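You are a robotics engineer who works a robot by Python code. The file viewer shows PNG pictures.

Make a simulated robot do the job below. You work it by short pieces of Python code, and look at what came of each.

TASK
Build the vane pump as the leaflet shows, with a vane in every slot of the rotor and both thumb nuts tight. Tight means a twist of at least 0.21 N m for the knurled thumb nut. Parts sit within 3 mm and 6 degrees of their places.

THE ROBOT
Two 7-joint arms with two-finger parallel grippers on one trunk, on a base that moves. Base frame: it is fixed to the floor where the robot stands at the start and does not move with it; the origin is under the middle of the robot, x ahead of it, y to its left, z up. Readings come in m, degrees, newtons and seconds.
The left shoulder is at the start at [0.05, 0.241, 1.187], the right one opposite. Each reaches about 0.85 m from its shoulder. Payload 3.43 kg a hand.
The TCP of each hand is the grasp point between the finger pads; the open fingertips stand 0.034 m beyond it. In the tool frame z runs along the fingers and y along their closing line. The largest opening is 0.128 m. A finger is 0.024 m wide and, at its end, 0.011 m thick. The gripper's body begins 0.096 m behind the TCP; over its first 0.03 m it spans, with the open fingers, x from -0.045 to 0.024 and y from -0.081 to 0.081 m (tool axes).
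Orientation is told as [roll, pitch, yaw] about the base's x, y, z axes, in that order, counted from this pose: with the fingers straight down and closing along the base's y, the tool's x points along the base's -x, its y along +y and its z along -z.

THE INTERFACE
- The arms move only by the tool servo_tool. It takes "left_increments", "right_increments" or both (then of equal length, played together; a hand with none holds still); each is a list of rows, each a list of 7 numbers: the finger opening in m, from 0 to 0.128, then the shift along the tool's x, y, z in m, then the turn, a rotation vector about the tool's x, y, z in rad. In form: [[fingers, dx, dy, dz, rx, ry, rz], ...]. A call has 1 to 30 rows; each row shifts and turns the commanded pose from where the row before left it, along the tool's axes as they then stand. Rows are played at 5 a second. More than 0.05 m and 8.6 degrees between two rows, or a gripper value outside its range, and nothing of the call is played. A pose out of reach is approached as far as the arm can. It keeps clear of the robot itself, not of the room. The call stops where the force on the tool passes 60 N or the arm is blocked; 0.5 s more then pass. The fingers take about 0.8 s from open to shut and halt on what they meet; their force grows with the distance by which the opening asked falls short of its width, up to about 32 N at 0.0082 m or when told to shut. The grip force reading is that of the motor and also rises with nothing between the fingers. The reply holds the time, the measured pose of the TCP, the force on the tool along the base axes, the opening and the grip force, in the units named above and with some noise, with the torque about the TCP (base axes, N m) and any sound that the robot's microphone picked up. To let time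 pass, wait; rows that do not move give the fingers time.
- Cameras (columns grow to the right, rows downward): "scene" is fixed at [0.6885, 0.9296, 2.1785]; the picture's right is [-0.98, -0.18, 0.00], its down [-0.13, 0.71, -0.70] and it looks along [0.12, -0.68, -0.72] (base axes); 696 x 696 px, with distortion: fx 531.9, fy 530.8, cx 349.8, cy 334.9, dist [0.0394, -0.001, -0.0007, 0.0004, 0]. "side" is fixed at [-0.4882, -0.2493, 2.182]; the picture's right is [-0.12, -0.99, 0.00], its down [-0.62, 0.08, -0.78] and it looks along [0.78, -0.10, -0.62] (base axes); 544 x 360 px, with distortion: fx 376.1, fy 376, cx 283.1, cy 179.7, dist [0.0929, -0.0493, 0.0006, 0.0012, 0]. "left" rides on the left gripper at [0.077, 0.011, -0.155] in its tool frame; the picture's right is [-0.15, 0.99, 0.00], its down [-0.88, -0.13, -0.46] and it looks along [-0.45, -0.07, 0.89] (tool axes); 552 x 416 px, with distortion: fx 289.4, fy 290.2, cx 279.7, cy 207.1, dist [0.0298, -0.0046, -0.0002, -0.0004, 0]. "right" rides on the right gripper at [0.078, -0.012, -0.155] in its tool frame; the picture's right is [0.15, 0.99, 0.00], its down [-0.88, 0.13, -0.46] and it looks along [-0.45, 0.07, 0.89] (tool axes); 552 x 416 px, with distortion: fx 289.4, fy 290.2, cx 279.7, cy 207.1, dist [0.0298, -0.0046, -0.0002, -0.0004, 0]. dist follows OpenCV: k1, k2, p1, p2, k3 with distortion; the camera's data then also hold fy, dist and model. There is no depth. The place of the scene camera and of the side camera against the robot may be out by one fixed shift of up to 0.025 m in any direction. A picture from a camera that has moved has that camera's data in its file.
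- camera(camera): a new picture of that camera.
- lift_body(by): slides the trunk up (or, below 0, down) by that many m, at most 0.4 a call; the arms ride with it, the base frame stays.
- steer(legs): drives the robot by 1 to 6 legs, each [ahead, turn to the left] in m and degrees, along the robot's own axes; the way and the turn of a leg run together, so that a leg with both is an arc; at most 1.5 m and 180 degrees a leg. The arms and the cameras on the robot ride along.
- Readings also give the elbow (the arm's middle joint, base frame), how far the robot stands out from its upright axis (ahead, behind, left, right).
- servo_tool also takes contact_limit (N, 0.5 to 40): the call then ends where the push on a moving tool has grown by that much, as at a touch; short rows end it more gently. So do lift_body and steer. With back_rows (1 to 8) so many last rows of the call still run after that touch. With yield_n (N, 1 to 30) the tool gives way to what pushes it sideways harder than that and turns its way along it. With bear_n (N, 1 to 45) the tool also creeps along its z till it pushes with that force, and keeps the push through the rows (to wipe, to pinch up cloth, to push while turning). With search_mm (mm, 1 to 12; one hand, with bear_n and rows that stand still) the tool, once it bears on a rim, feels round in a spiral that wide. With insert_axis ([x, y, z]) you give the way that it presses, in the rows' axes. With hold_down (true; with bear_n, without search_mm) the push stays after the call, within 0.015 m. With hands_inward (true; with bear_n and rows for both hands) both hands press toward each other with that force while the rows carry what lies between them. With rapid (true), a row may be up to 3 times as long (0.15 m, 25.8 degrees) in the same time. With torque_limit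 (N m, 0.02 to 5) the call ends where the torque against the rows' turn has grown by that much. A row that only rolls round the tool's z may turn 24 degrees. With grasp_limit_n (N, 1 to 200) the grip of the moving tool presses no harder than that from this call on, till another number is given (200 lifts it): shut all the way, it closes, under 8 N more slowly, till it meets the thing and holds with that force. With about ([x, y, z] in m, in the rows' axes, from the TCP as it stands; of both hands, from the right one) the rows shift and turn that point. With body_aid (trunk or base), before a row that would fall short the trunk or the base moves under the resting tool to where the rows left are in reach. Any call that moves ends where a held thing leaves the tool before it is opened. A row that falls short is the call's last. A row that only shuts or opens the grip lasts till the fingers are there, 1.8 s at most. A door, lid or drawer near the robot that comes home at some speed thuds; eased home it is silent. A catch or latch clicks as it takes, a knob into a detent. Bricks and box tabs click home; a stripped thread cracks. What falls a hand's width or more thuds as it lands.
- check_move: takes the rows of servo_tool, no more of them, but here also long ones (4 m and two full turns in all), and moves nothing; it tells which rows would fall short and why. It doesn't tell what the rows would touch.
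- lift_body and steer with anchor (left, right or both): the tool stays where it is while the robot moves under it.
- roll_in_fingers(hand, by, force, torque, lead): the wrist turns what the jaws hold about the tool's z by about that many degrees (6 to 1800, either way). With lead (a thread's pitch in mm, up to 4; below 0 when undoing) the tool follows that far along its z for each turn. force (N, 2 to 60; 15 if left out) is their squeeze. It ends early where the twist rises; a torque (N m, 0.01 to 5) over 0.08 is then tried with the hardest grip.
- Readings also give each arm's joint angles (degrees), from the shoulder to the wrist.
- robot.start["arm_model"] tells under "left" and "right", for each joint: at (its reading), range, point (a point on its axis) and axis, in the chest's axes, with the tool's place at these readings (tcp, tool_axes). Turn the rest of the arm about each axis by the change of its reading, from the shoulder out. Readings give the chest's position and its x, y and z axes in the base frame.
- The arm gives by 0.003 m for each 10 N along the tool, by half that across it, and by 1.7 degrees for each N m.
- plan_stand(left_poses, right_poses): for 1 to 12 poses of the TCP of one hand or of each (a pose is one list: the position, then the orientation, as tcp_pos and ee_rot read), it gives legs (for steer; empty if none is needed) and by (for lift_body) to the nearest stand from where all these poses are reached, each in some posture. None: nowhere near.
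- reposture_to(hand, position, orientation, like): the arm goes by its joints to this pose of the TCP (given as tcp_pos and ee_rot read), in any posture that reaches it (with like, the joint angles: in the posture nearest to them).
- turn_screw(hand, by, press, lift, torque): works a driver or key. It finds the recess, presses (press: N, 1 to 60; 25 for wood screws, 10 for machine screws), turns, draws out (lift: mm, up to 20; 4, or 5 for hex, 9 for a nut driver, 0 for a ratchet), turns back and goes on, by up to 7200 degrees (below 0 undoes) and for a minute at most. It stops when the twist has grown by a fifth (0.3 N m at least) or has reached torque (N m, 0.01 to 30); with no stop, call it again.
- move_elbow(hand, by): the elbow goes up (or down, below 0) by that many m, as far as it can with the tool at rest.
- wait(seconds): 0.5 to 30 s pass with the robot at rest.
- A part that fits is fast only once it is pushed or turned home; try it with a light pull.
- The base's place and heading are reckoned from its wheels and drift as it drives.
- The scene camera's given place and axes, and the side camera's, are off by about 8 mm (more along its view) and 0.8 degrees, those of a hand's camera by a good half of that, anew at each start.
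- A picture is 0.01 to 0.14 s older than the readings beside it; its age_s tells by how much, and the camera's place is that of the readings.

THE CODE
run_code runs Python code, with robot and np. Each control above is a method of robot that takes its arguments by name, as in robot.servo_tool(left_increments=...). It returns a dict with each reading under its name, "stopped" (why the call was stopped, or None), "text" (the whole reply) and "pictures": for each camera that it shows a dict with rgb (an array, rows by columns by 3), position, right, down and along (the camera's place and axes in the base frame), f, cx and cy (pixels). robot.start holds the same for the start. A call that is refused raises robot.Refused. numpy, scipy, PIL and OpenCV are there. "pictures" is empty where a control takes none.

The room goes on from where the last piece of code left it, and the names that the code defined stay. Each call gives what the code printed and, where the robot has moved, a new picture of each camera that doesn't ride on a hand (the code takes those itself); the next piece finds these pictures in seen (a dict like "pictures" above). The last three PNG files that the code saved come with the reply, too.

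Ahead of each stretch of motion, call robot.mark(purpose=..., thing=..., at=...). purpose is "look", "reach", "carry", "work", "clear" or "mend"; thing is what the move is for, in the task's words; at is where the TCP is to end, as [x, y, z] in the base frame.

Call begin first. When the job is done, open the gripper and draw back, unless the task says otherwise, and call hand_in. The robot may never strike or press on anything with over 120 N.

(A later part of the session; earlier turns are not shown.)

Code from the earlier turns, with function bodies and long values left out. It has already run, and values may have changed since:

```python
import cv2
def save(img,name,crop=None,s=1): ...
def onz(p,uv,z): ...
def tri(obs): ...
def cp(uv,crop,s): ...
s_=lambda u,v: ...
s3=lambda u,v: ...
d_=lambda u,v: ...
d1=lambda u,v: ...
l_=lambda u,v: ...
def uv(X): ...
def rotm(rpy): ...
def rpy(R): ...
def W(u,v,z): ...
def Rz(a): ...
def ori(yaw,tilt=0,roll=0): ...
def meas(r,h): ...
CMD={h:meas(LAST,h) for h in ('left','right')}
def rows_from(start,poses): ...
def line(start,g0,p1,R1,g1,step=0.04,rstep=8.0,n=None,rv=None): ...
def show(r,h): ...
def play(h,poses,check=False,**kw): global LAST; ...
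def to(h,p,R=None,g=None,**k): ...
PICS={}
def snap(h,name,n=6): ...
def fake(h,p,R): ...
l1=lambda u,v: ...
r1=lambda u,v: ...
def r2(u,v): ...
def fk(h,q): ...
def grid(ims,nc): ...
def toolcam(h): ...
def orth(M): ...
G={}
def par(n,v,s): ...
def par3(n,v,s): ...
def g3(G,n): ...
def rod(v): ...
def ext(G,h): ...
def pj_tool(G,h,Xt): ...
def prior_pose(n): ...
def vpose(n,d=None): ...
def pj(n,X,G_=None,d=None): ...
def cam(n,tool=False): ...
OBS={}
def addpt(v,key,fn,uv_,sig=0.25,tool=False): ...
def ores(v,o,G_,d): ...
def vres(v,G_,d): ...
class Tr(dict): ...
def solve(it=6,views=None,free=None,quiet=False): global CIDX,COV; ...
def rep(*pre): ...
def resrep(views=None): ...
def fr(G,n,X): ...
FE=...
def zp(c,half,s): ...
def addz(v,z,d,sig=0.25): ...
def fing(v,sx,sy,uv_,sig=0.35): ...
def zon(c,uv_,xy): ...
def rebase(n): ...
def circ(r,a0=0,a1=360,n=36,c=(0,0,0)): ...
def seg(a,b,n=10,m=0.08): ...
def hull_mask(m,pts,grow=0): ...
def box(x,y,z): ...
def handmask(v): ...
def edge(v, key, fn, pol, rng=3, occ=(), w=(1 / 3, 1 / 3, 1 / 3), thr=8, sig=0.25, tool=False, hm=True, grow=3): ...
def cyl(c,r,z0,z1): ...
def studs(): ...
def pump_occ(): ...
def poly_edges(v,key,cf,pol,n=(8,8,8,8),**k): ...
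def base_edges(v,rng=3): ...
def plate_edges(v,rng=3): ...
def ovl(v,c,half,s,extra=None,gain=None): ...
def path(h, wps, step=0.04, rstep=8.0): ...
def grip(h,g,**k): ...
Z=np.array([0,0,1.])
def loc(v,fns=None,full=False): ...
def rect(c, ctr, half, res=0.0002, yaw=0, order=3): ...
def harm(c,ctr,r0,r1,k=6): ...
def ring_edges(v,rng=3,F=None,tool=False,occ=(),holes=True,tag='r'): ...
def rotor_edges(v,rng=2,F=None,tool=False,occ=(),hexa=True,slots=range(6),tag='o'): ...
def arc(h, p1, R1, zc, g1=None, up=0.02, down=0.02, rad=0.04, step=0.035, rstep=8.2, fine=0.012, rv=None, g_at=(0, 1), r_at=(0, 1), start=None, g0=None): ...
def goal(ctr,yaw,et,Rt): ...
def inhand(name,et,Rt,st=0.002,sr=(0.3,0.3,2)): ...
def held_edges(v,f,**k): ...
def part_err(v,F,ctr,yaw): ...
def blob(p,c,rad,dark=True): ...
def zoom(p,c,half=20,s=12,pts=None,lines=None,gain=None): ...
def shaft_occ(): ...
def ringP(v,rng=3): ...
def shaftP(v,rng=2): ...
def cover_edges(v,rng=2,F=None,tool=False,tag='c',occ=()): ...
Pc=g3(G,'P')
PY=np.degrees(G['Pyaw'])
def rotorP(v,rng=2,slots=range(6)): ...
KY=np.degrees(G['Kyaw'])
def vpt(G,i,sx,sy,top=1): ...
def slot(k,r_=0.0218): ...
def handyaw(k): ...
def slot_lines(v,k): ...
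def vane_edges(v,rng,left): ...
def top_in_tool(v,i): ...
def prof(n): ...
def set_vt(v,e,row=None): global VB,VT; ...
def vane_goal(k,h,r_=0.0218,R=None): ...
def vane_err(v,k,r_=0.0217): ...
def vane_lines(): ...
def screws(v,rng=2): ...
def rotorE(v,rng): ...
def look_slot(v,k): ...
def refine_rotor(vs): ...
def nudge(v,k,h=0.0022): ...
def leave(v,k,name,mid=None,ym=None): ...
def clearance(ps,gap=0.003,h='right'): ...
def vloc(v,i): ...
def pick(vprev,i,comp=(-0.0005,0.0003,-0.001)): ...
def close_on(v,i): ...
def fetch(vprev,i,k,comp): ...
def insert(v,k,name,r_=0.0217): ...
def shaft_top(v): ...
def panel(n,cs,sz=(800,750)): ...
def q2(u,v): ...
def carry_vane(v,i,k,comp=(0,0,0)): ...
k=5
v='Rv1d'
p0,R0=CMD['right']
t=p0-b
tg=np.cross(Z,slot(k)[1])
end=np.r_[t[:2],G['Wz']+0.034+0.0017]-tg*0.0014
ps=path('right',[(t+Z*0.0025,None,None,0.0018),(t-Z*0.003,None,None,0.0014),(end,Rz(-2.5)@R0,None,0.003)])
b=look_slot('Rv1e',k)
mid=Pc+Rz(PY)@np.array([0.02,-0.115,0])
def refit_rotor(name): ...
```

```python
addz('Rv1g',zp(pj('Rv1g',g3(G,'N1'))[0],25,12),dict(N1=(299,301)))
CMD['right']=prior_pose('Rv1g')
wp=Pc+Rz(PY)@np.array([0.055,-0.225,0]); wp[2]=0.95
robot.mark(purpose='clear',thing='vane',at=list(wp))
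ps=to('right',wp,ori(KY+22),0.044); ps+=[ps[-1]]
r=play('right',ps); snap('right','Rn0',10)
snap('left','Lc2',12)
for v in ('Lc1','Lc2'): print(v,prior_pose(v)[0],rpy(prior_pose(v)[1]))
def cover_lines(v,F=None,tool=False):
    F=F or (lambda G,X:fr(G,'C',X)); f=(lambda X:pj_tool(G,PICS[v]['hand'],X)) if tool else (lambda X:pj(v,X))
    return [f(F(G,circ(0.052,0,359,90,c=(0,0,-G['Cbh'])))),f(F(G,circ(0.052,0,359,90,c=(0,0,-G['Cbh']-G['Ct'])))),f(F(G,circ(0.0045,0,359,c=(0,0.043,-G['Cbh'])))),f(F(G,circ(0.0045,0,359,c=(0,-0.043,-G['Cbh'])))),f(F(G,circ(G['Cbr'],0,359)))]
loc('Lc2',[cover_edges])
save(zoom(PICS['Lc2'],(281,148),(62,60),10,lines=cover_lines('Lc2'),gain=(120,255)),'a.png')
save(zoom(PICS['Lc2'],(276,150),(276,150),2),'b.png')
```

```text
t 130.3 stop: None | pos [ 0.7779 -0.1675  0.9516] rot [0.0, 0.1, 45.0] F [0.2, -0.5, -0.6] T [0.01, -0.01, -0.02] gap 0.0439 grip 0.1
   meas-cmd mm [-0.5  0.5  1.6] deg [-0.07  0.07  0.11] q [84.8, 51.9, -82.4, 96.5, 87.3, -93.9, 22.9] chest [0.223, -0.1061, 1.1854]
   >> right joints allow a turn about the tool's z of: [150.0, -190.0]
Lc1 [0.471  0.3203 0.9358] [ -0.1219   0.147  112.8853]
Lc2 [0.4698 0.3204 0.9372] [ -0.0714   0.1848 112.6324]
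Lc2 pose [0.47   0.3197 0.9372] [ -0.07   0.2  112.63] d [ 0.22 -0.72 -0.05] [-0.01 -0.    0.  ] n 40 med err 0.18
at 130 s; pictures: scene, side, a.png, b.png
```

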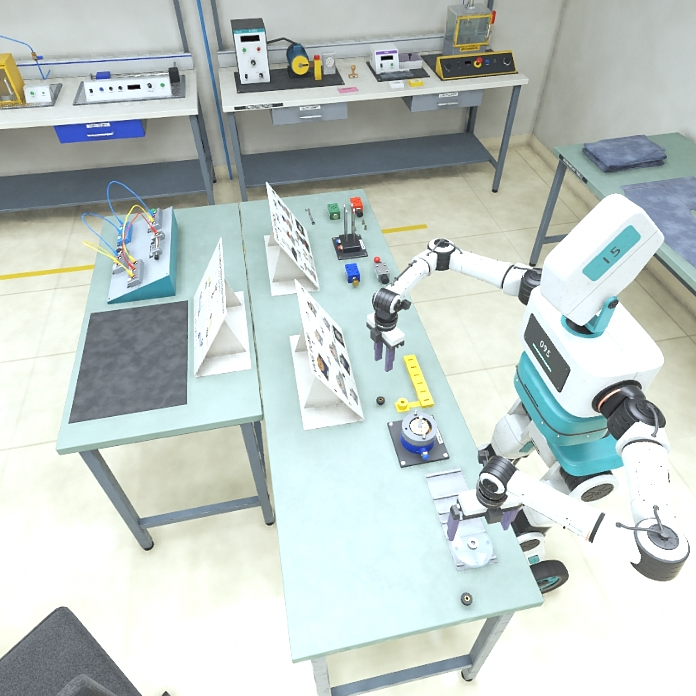

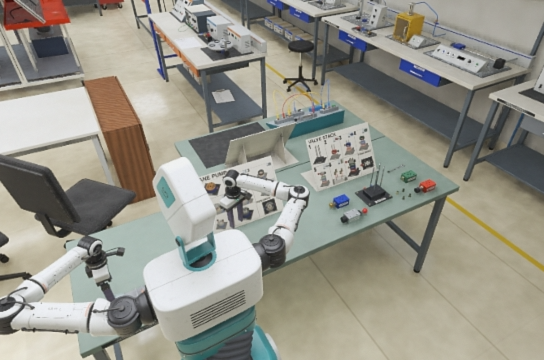

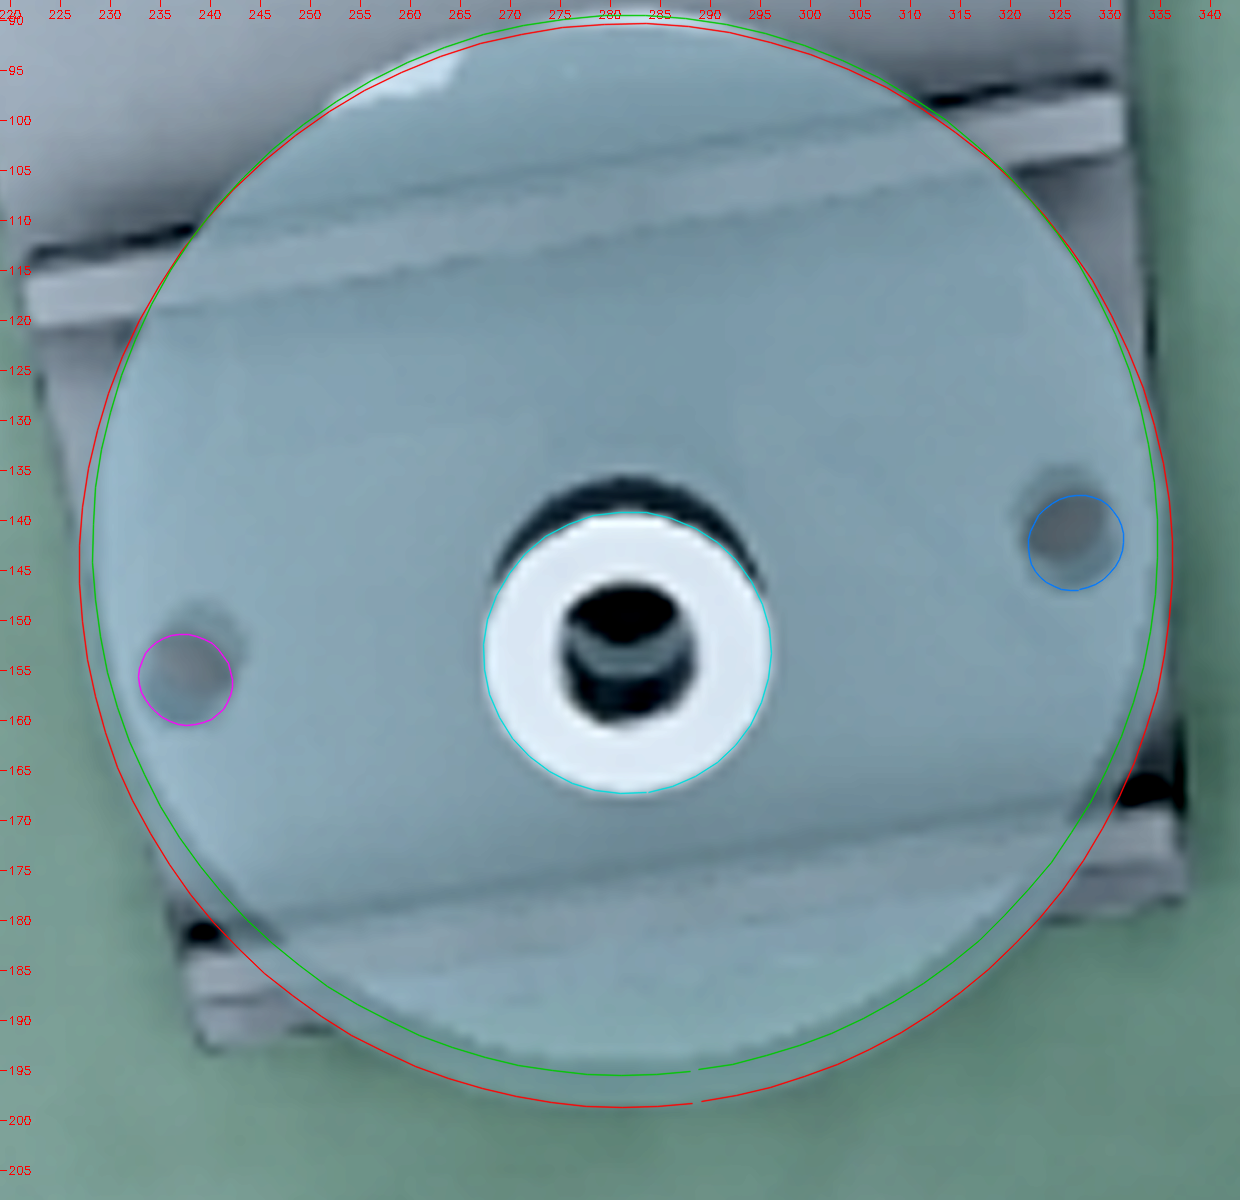

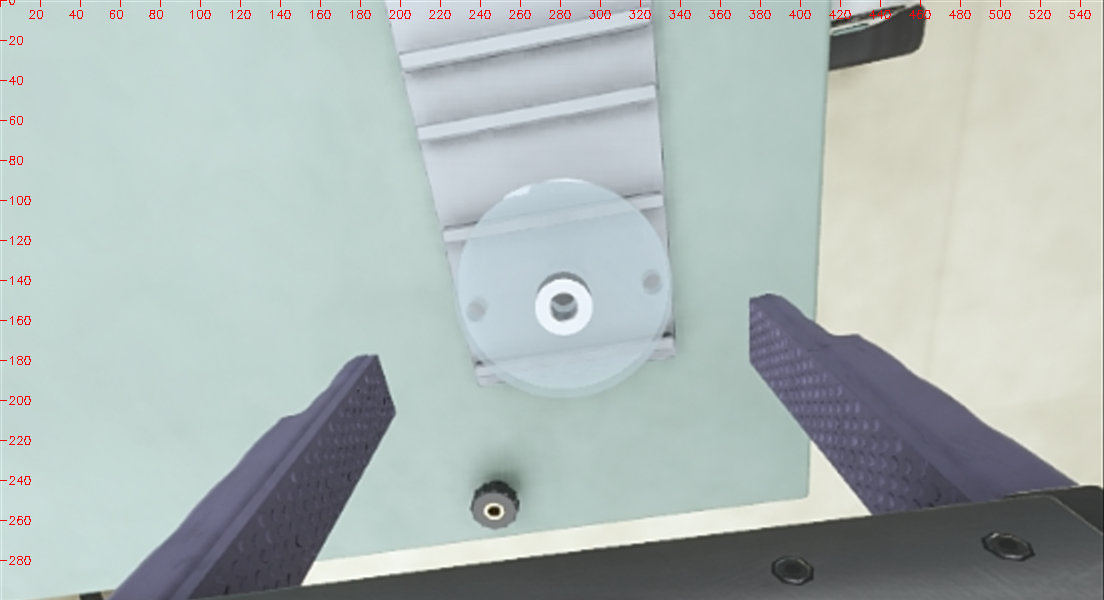

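```python
par('Ct',0.012,0.002); par('Chh',0.0048,0.001)
par3('N2',onz(cam('Lc2'),(247,255.7),G['N1z']),[0.01,0.01,0.002]); FE['N2']=lambda G:g3(G,'N2'); print(g3(G,'N2'))
rebase('Lc2'); Cc=g3(G,'C'); tp=Cc+Z*0.0238
robot.mark(purpose='reach',thing='cover',at=list(tp))
ps=path('left',[(tp+Z*0.025,ori(112.85),0.046,0.018),(tp,None,0.044,0.009)]); ps.append(ps[-1])
r=play('left',ps)
snap('left','Lc3',12); p,R=loc('Lc3',[cover_edges]); e=R.T@(Cc-p); print('boss top in tool',e)
if abs(e[1])<0.0025 and abs(e[0])<0.003 and abs(e[2]-0.0238)<0.0018:
    rebase('Lc3'); p1=p+R@np.array([0,e[1] if abs(e[1])>0.0005 else 0,0])
    r=play('left',[(0.036,p1,R),(0.03,p1,R),(0.012,p1,R)])
    snap('left','Lc4',12); p,R=loc('Lc4',[cover_edges]); print('boss top in tool',R.T@(Cc-p))
    save(zoom(PICS['Lc4'],(283,175),(80,80),7,lines=cover_lines('Lc4')[:4],gain=(100,230)),'a.png')
```

```text
[0.478  0.4523 0.8199]
t 131.9 stop: None | pos [0.4698 0.3232 0.8615] rot [0.3, 0.1, 112.5] F [0.5, -0.6, -0.2] T [0.03, 0.0, 0.02] gap 0.0458 grip 0.0
   meas-cmd mm [0.2 3.1 0.1] deg [-0.21  0.24 -0.35] q [95.1, 62.7, -113.0, 114.7, -95.6, 72.2, -38.7] chest [0.2231, -0.1062, 1.185]
   >> left joints allow a turn about the tool's z of: [130.0, -210.0]
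Lc3 pose [0.469  0.3227 0.8632] [  0.23   0.14 112.53] d [-0.15  0.05  1.13] [ 0.  0. -0.] n 40 med err 0.22
boss top in tool [0.0025 0.0004 0.0256]
t 133.3 stop: None | pos [0.4696 0.3228 0.8616] rot [0.1, -0.3, 112.5] F [-0.1, -0.6, -0.2] T [-0.05, 0.0, 0.05] gap 0.0249 grip 31.8
   meas-cmd mm [ 0.6  0.1 -1.6] deg [ 0.45  0.05 -0.03] q [95.1, 62.5, -113.0, 114.8, -95.9, 72.5, -38.3] chest [0.2231, -0.1063, 1.185]
   >> left joints allow a turn about the tool's z of: [130.0, -210.0]
Lc4 pose [0.4685 0.3229 0.8616] [  0.1   -0.26 112.54] d [-1.23  0.45 -0.45] [ 0.    0.01 -0.  ] n 28 med err 0.55
boss top in tool [ 0.0031 -0.      0.0239]
at 133 s; pictures: scene, side, a.png
```

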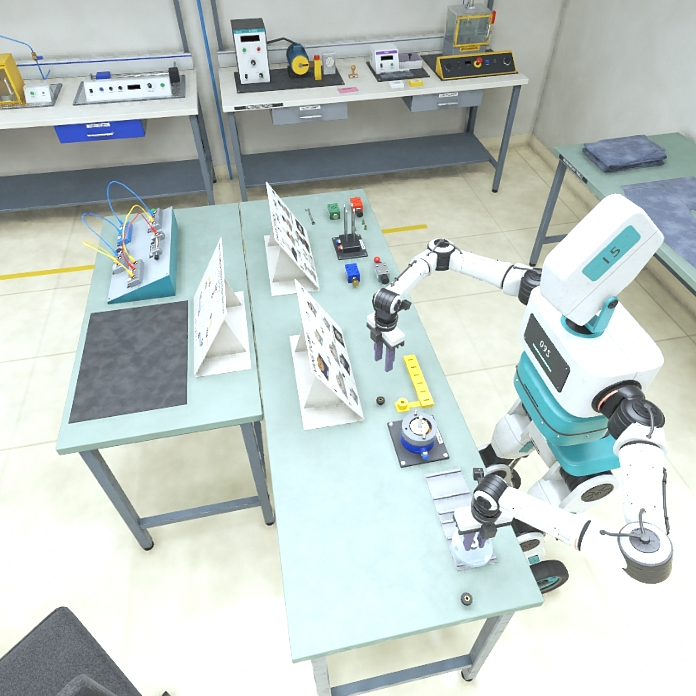

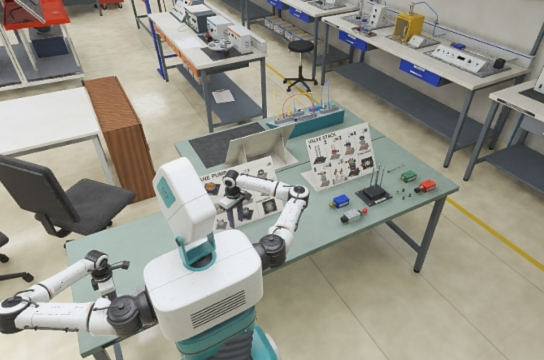

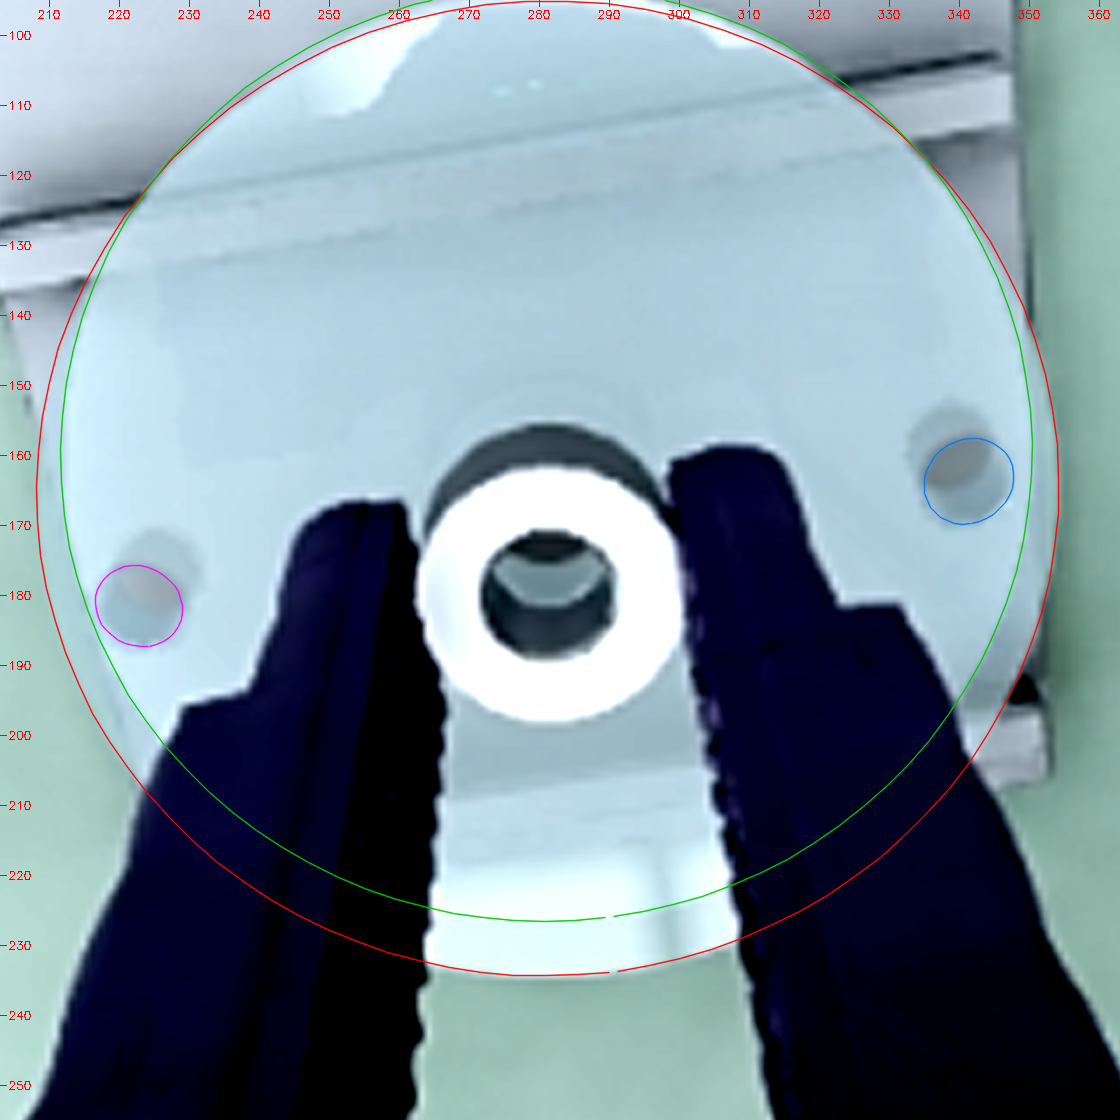

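```python
G['Cyaw']=np.radians(112.8)
p,R=vpose('Lc4'); Rt=R.T@Rz(np.degrees(G['Cyaw'])); et=R.T@(g3(G,'C')-p)
FC=inhand('HC',et,Rt,st=[0.001,0.0005,0.0004],sr=(0.1,0.1,0.3))
Pc=g3(G,'P'); T=g3(G,'T')
tp,TR=goal(np.r_[Pc[:2]+[0,0.0005],T[2]]+Z*(0.026+0.007),PY,et,Rt)
rebase('Lc4')
robot.mark(purpose='carry',thing='cover',at=[tp[0],tp[1],0.927])
ps=arc('left',tp,TR,1.003,up=0.02,down=0.012,rad=0.07,step=0.04,fine=0.008); ps+=[ps[-1]]*2
r=play('left',ps)
v='Lc5';snap('left',v,12); covmask=[FC(G,cyl((0,0),0.014,0,-0.026))]; PICS[v]['held']=covmask
loc(v,[base_edges,screws]); held_edges(v,cover_edges,F=FC); solve(3,[v],free=FC.free); rep('HC')
part_err(v,FC,np.r_[Pc[:2],T[2]]+Z*0.026,PY)
save(ovl(v,(283,150),(100,100),5,cover_lines(v,FC,True)[2:4]),'a.png')
snap('right','Rn0b',12); loc('Rn0b',[base_edges,screws,ringP]); shaft_top('Rn0b')
save(ovl('Rn0b',pj('Rn0b',Pc+Z*0.05)[0],50,7),'b.png')
```

```text
t 137.2 stop: None | pos [0.6446 0.0203 0.9825] rot [-0.1, -0.3, 22.8] F [0.6, -0.2, -0.9] T [0.01, -0.02, 0.01] gap 0.0249 grip 32.1
   meas-cmd mm [1.5 0.6 2.3] deg [-0.17 -0.11  0.2 ] q [99.2, 2.9, -95.8, 82.2, -80.5, 85.8, -102.4] chest [0.2231, -0.1057, 1.1885]
   >> left joints allow a turn about the tool's z of: [70.0, -290.0]
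Lc5 pose [0.6449 0.02   0.9822] [-0.16 -0.37 22.69] d [ 0.92 -0.33  0.61] [ 0.02 -0.04 -0.06] n 100 med err 0.07
cost 83.2 n 128
HC_tx=3.09±0.14  HC_ty=-0.08±0.09  HC_tz=23.24±0.38  HC_rx=0.00±0.10  HC_ry=-0.03±0.10  HC_rz=-0.00±0.30
tool [0.6449 0.02   0.9822] [-0.16 -0.37 22.69] part-goal mm [1.85 0.65 9.71] rot err deg [-0.19 -0.22  0.09]
Rn0b pose [ 0.778  -0.1667  0.9516] [ 0.1   0.02 44.89] d [-0.57 -0.3  -0.45] [ 0.1   0.05 -0.05] n 118 med err 0.14
shaft top - bore mm [-0.601  -0.0766 69.9155]
at 137 s; pictures: scene, side, a.png, b.png
```

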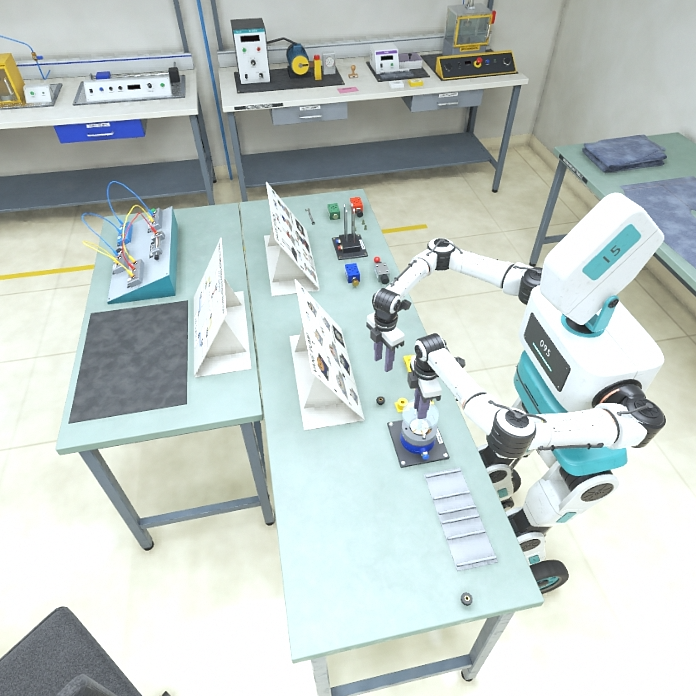

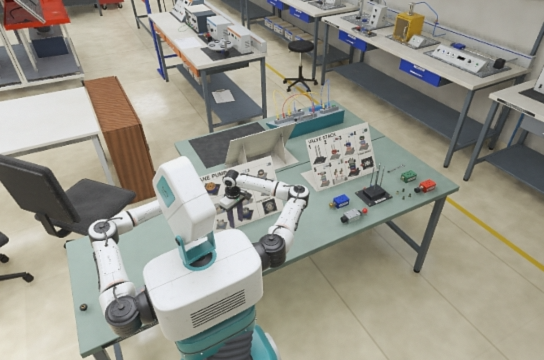

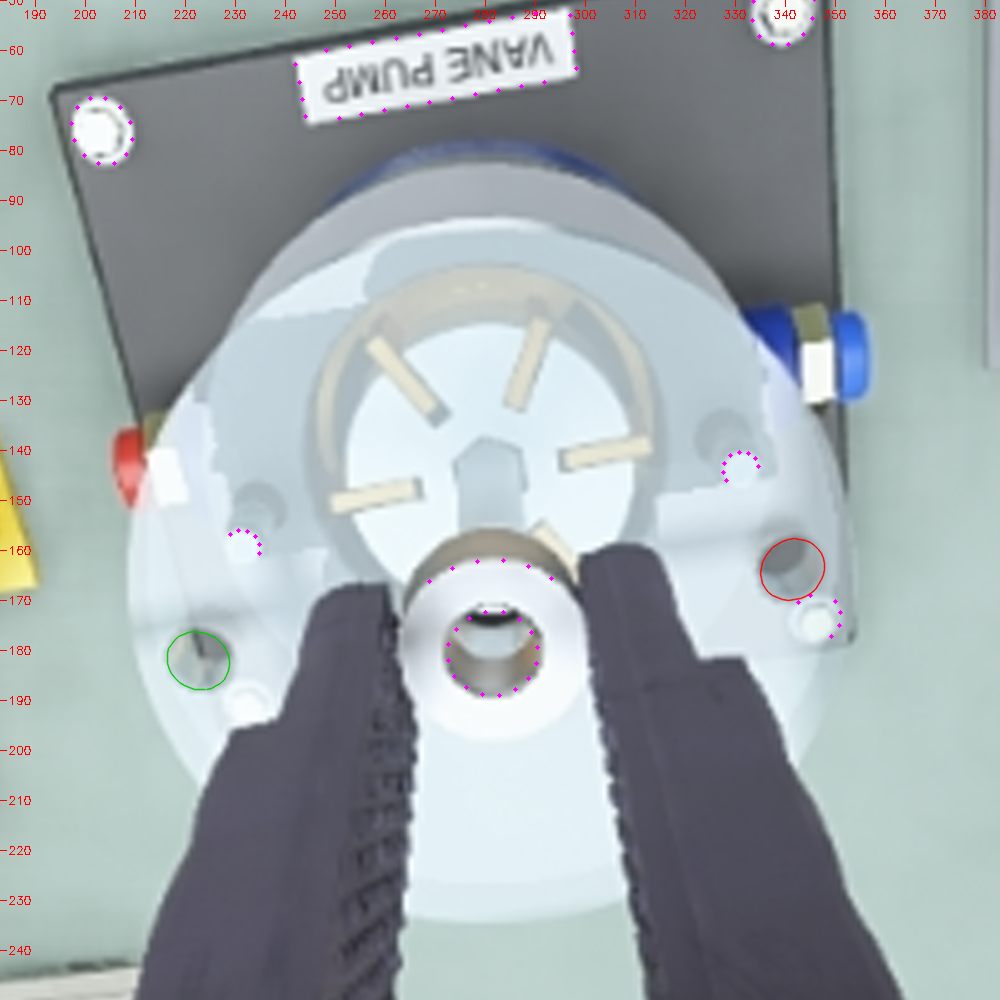

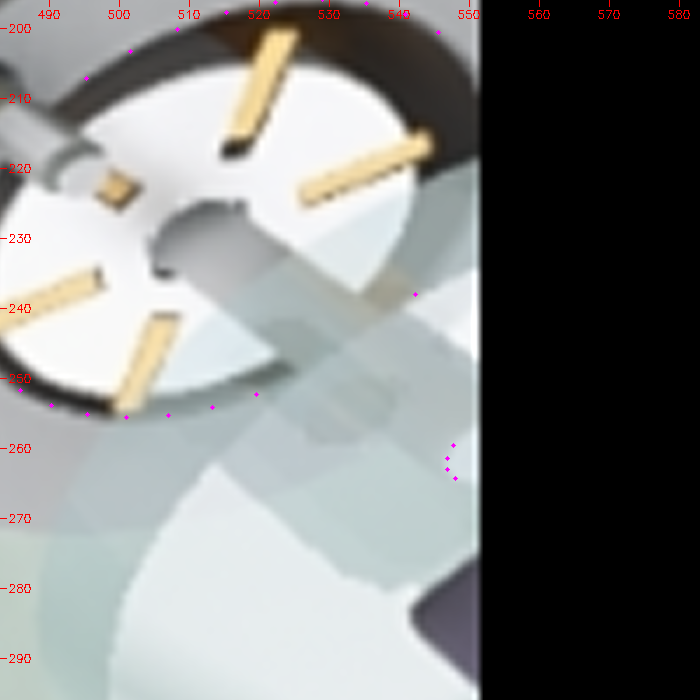

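```python
rebase('Lc5'); p0=CMD['left'][0]
t1=p0+[-0.0022,-0.0001,-0.006]
ps=path('left',[(t1,None,None,0.002),(t1-Z*0.008,None,None,0.002),(t1+[0.0002,-0.0004,-0.024],None,None,0.004)]); ps.append(ps[-1])
r=play('left',ps,contact_limit=3.5)
v='Lc6';snap('left',v,12); PICS[v]['held']=covmask
loc(v,[base_edges,screws]); part_err(v,FC,np.r_[Pc[:2],G['Qz']]+Z*0.026,PY)
save(ovl(v,(283,160),(90,80),6,cover_lines(v,FC,True)[2:4]),'a.png')
```

```text
t 140.2 stop: None | pos [0.644  0.0188 0.9524] rot [-0.2, -0.3, 22.8] F [-0.3, -0.2, -1.3] T [0.0, -0.02, -0.01] gap 0.0249 grip 32.3
   meas-cmd mm [ 1.1 -0.7  0.2] deg [-0.06  0.05  0.11] q [96.5, 2.8, -97.9, 82.8, -82.9, 83.1, -101.7] chest [0.2232, -0.1058, 1.1885]
   >> left joints allow a turn about the tool's z of: [70.0, -280.0]
Lc6 pose [0.6431 0.0193 0.9526] [-0.18 -0.35 22.74] d [0.23 0.77 0.44] [ 0.04 -0.02 -0.06] n 108 med err 0.07
tool [0.6431 0.0193 0.9526] [-0.18 -0.35 22.74] part-goal mm [ 0.08 -0.05 26.44] rot err deg [-0.22 -0.22  0.14]
at 140 s; pictures: scene, side, a.png
```

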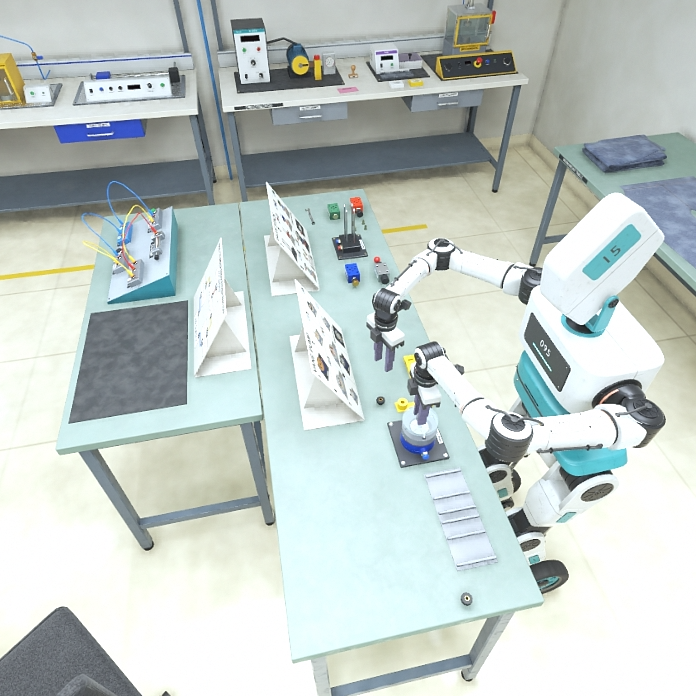

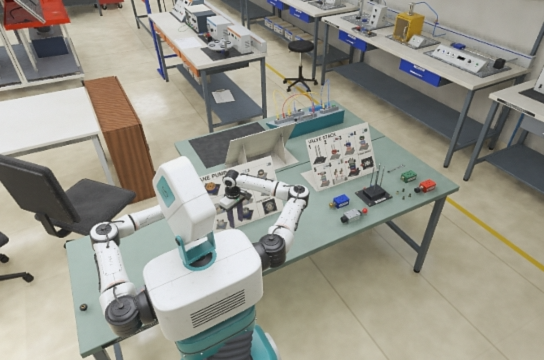

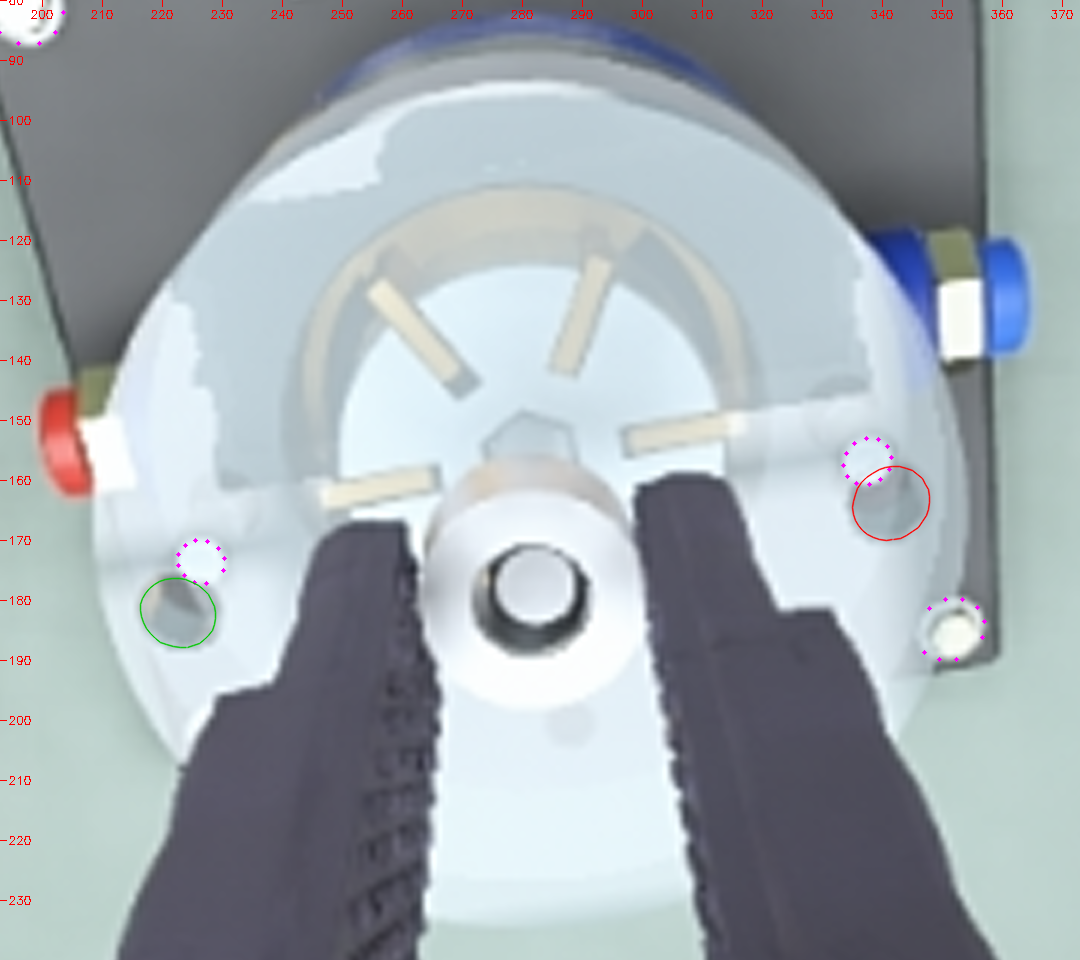

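```python
rebase('Lc6'); p0=CMD['left'][0]
ps=path('left',[(p0-Z*0.008,None,None,0.002),(p0-Z*0.022,None,None,0.0035),(p0-Z*0.031,None,None,0.0015)])
r=play('left',ps,contact_limit=5)
v='Lc7';snap('left',v,12); PICS[v]['held']=covmask
loc(v,[base_edges,screws]); part_err(v,FC,np.r_[Pc[:2],G['Qz']]+Z*0.026,PY)
save(ovl(v,(283,170),(90,80),6,cover_lines(v,FC,True)[2:4]),'a.png')
p=snap('right','Rn0c',12); save(zoom(p,(492,235),(60,50),9),'b.png')
```

```text
t 143.3 stop: stopped in row 13 (left hand): the force on the tool changed by as much as was asked; the commanded pose now lies on the row's line, as far along as the tool got | pos [0.6436 0.0201 0.9278] rot [-0.1, -0.3, 22.8] F [0.3, -0.5, 0.3] T [0.04, 0.08, 0.02] gap 0.0249 grip 31.7
   meas-cmd mm [0.5 0.8 6.2] deg [0.06 0.08 0.06] q [94.2, 2.5, -99.5, 82.6, -84.8, 81.2, -101.5] chest [0.223, -0.1058, 1.1884]
   >> left joints allow a turn about the tool's z of: [70.0, -290.0]
   >> stopped in row 13 (left hand): the force on the tool changed by as much as was asked; the commanded pose now lies on the row's line, as far along as the tool got
Lc7 pose [0.643  0.0196 0.9283] [-0.03 -0.25 22.8 ] d [ 0.38 -0.14 -0.17] [ 0.06  0.05 -0.02] n 101 med err 0.09
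tool [0.643  0.0196 0.9283] [-0.03 -0.25 22.8 ] part-goal mm [-0.04  0.26  2.1 ] rot err deg [-0.11 -0.07  0.19]
at 143 s; pictures: scene, side, a.png, b.png
```

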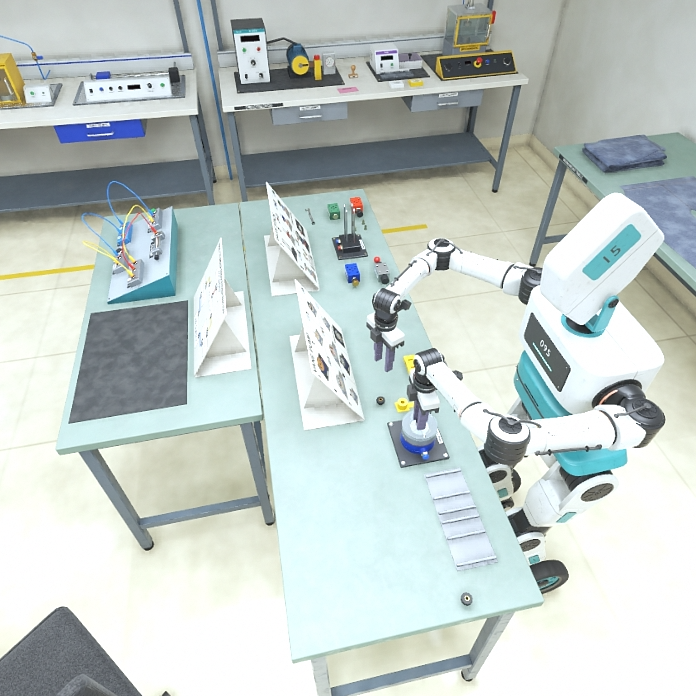

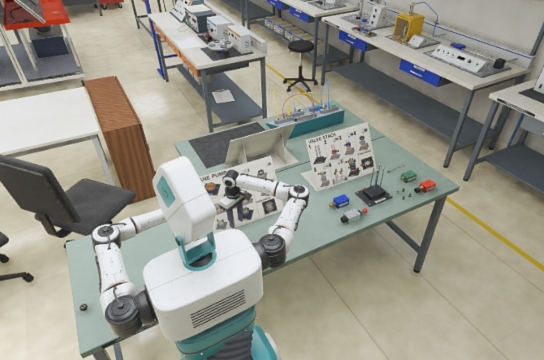

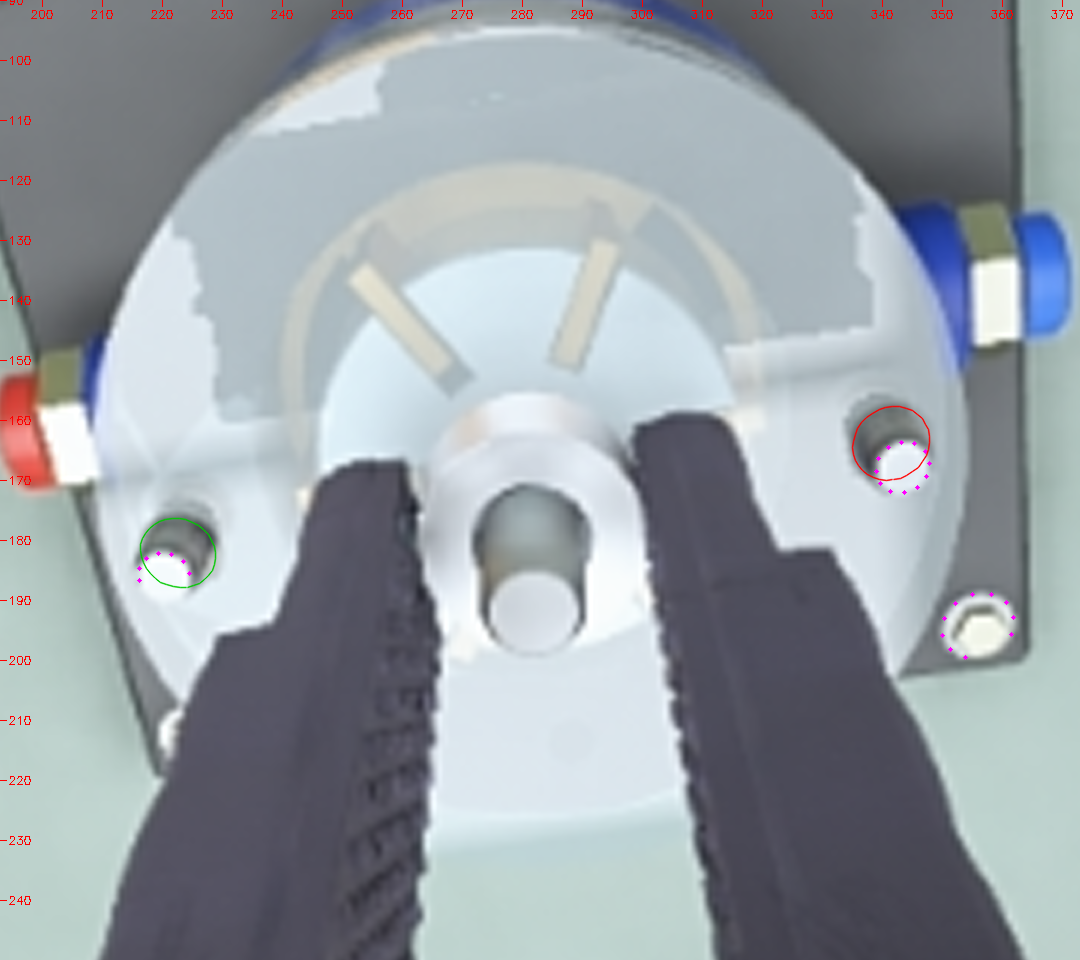

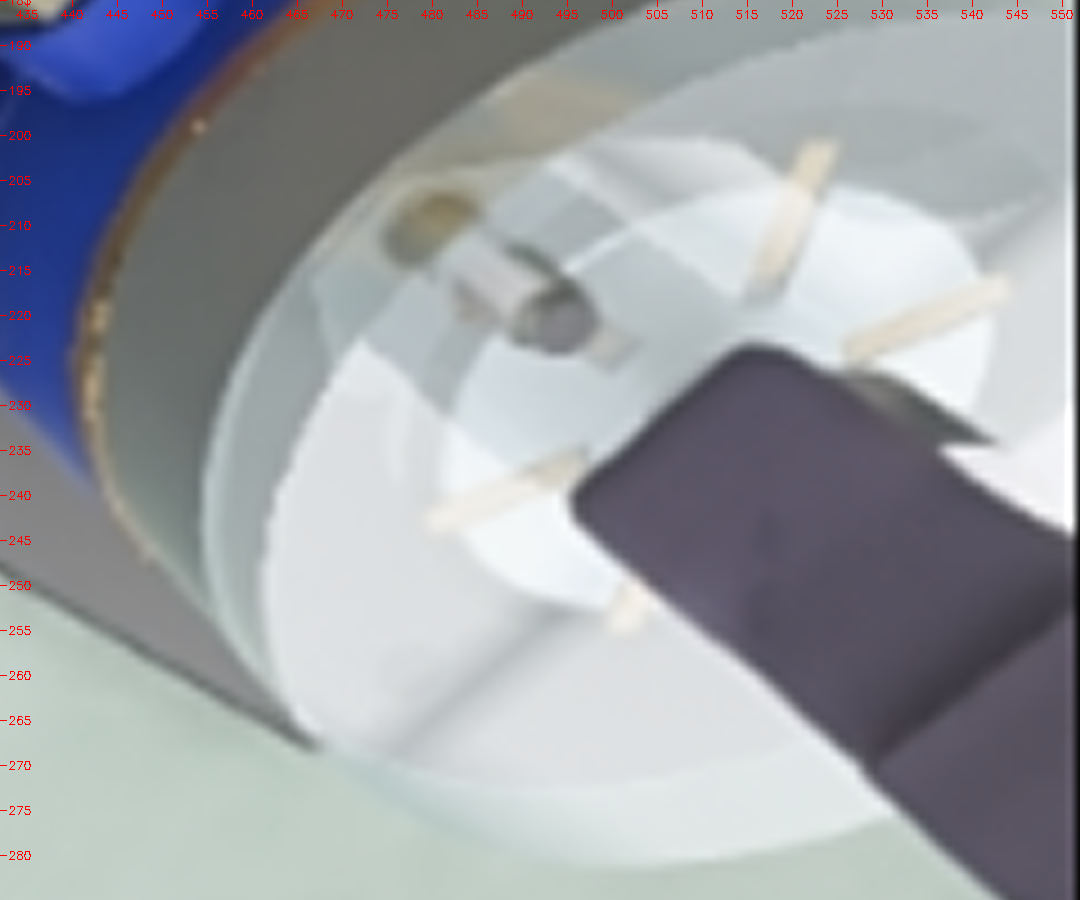

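```python
loc('Rn0',[base_edges,screws,ringP]); loc('Rn0c',[base_edges,screws])
def unwrap(v,a0,a1,z0,z1,r_=0.052,ctr=None):
    a=np.radians(np.linspace(a0,a1,500)); zz=np.arange(z1,z0,-0.0001); ctr=g3(G,'P') if ctr is None else ctr
    A,ZZ=np.meshgrid(a,zz); X=np.c_[ctr[0]+r_*np.cos(A.ravel()),ctr[1]+r_*np.sin(A.ravel()),ZZ.ravel()]
    q=pj(v,X).reshape(len(zz),len(a),2).astype(np.float32); im=cv2.remap(PICS[v]['rgb'],q[...,0],q[...,1],cv2.INTER_CUBIC)
    for z in np.arange(np.ceil(z0*500)/500,z1,0.002):
        y=int(round((z1-z)/0.0001)); cv2.line(im,(0,y),(8,y),(255,0,0),1); cv2.line(im,(245,y),(255,y),(255,0,0),1); cv2.putText(im,'%d'%round(z*1000),(10,y+4),0,0.38,(255,0,0),1)
    return im
c=cam('Rn0c')['position']-Pc; a=np.degrees(np.arctan2(c[1],c[0])); print(a,c)
save(grid([unwrap('Rn0',a-60,a+60,0.845,0.9),unwrap('Rn0c',a-60,a+60,0.845,0.9)],2),'a.png')
save(grid([rect(cam(n),g3(G,'W'),0.036,0.00014,PY) for n in ('Rn0','Rv1g','Lc5','Rv2d','Rv3g','Lc6')],3),'b.png')
save(grid([zoom(PICS[n],(283,165),(78,78),5,gain=(120,255)) for n in ('Lc6','Lc7')],2),'c.png')
```

```text
Rn0 pose [ 0.7782 -0.1675  0.9521] [ 0.29  0.06 44.94] d [-0.02 -0.85  0.22] [ 0.19  0.1  -0.1 ] n 118 med err 0.17
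Rn0c pose [ 0.7778 -0.1665  0.9522] [-0.01  0.05 44.89] d [-0.7  -0.05  0.25] [ 0.01 -0.02 -0.04] n 66 med err 0.09
-70.21428629012037 [ 0.0915 -0.2542  0.2631]
at 143 s; pictures: a.png, b.png, c.png
```

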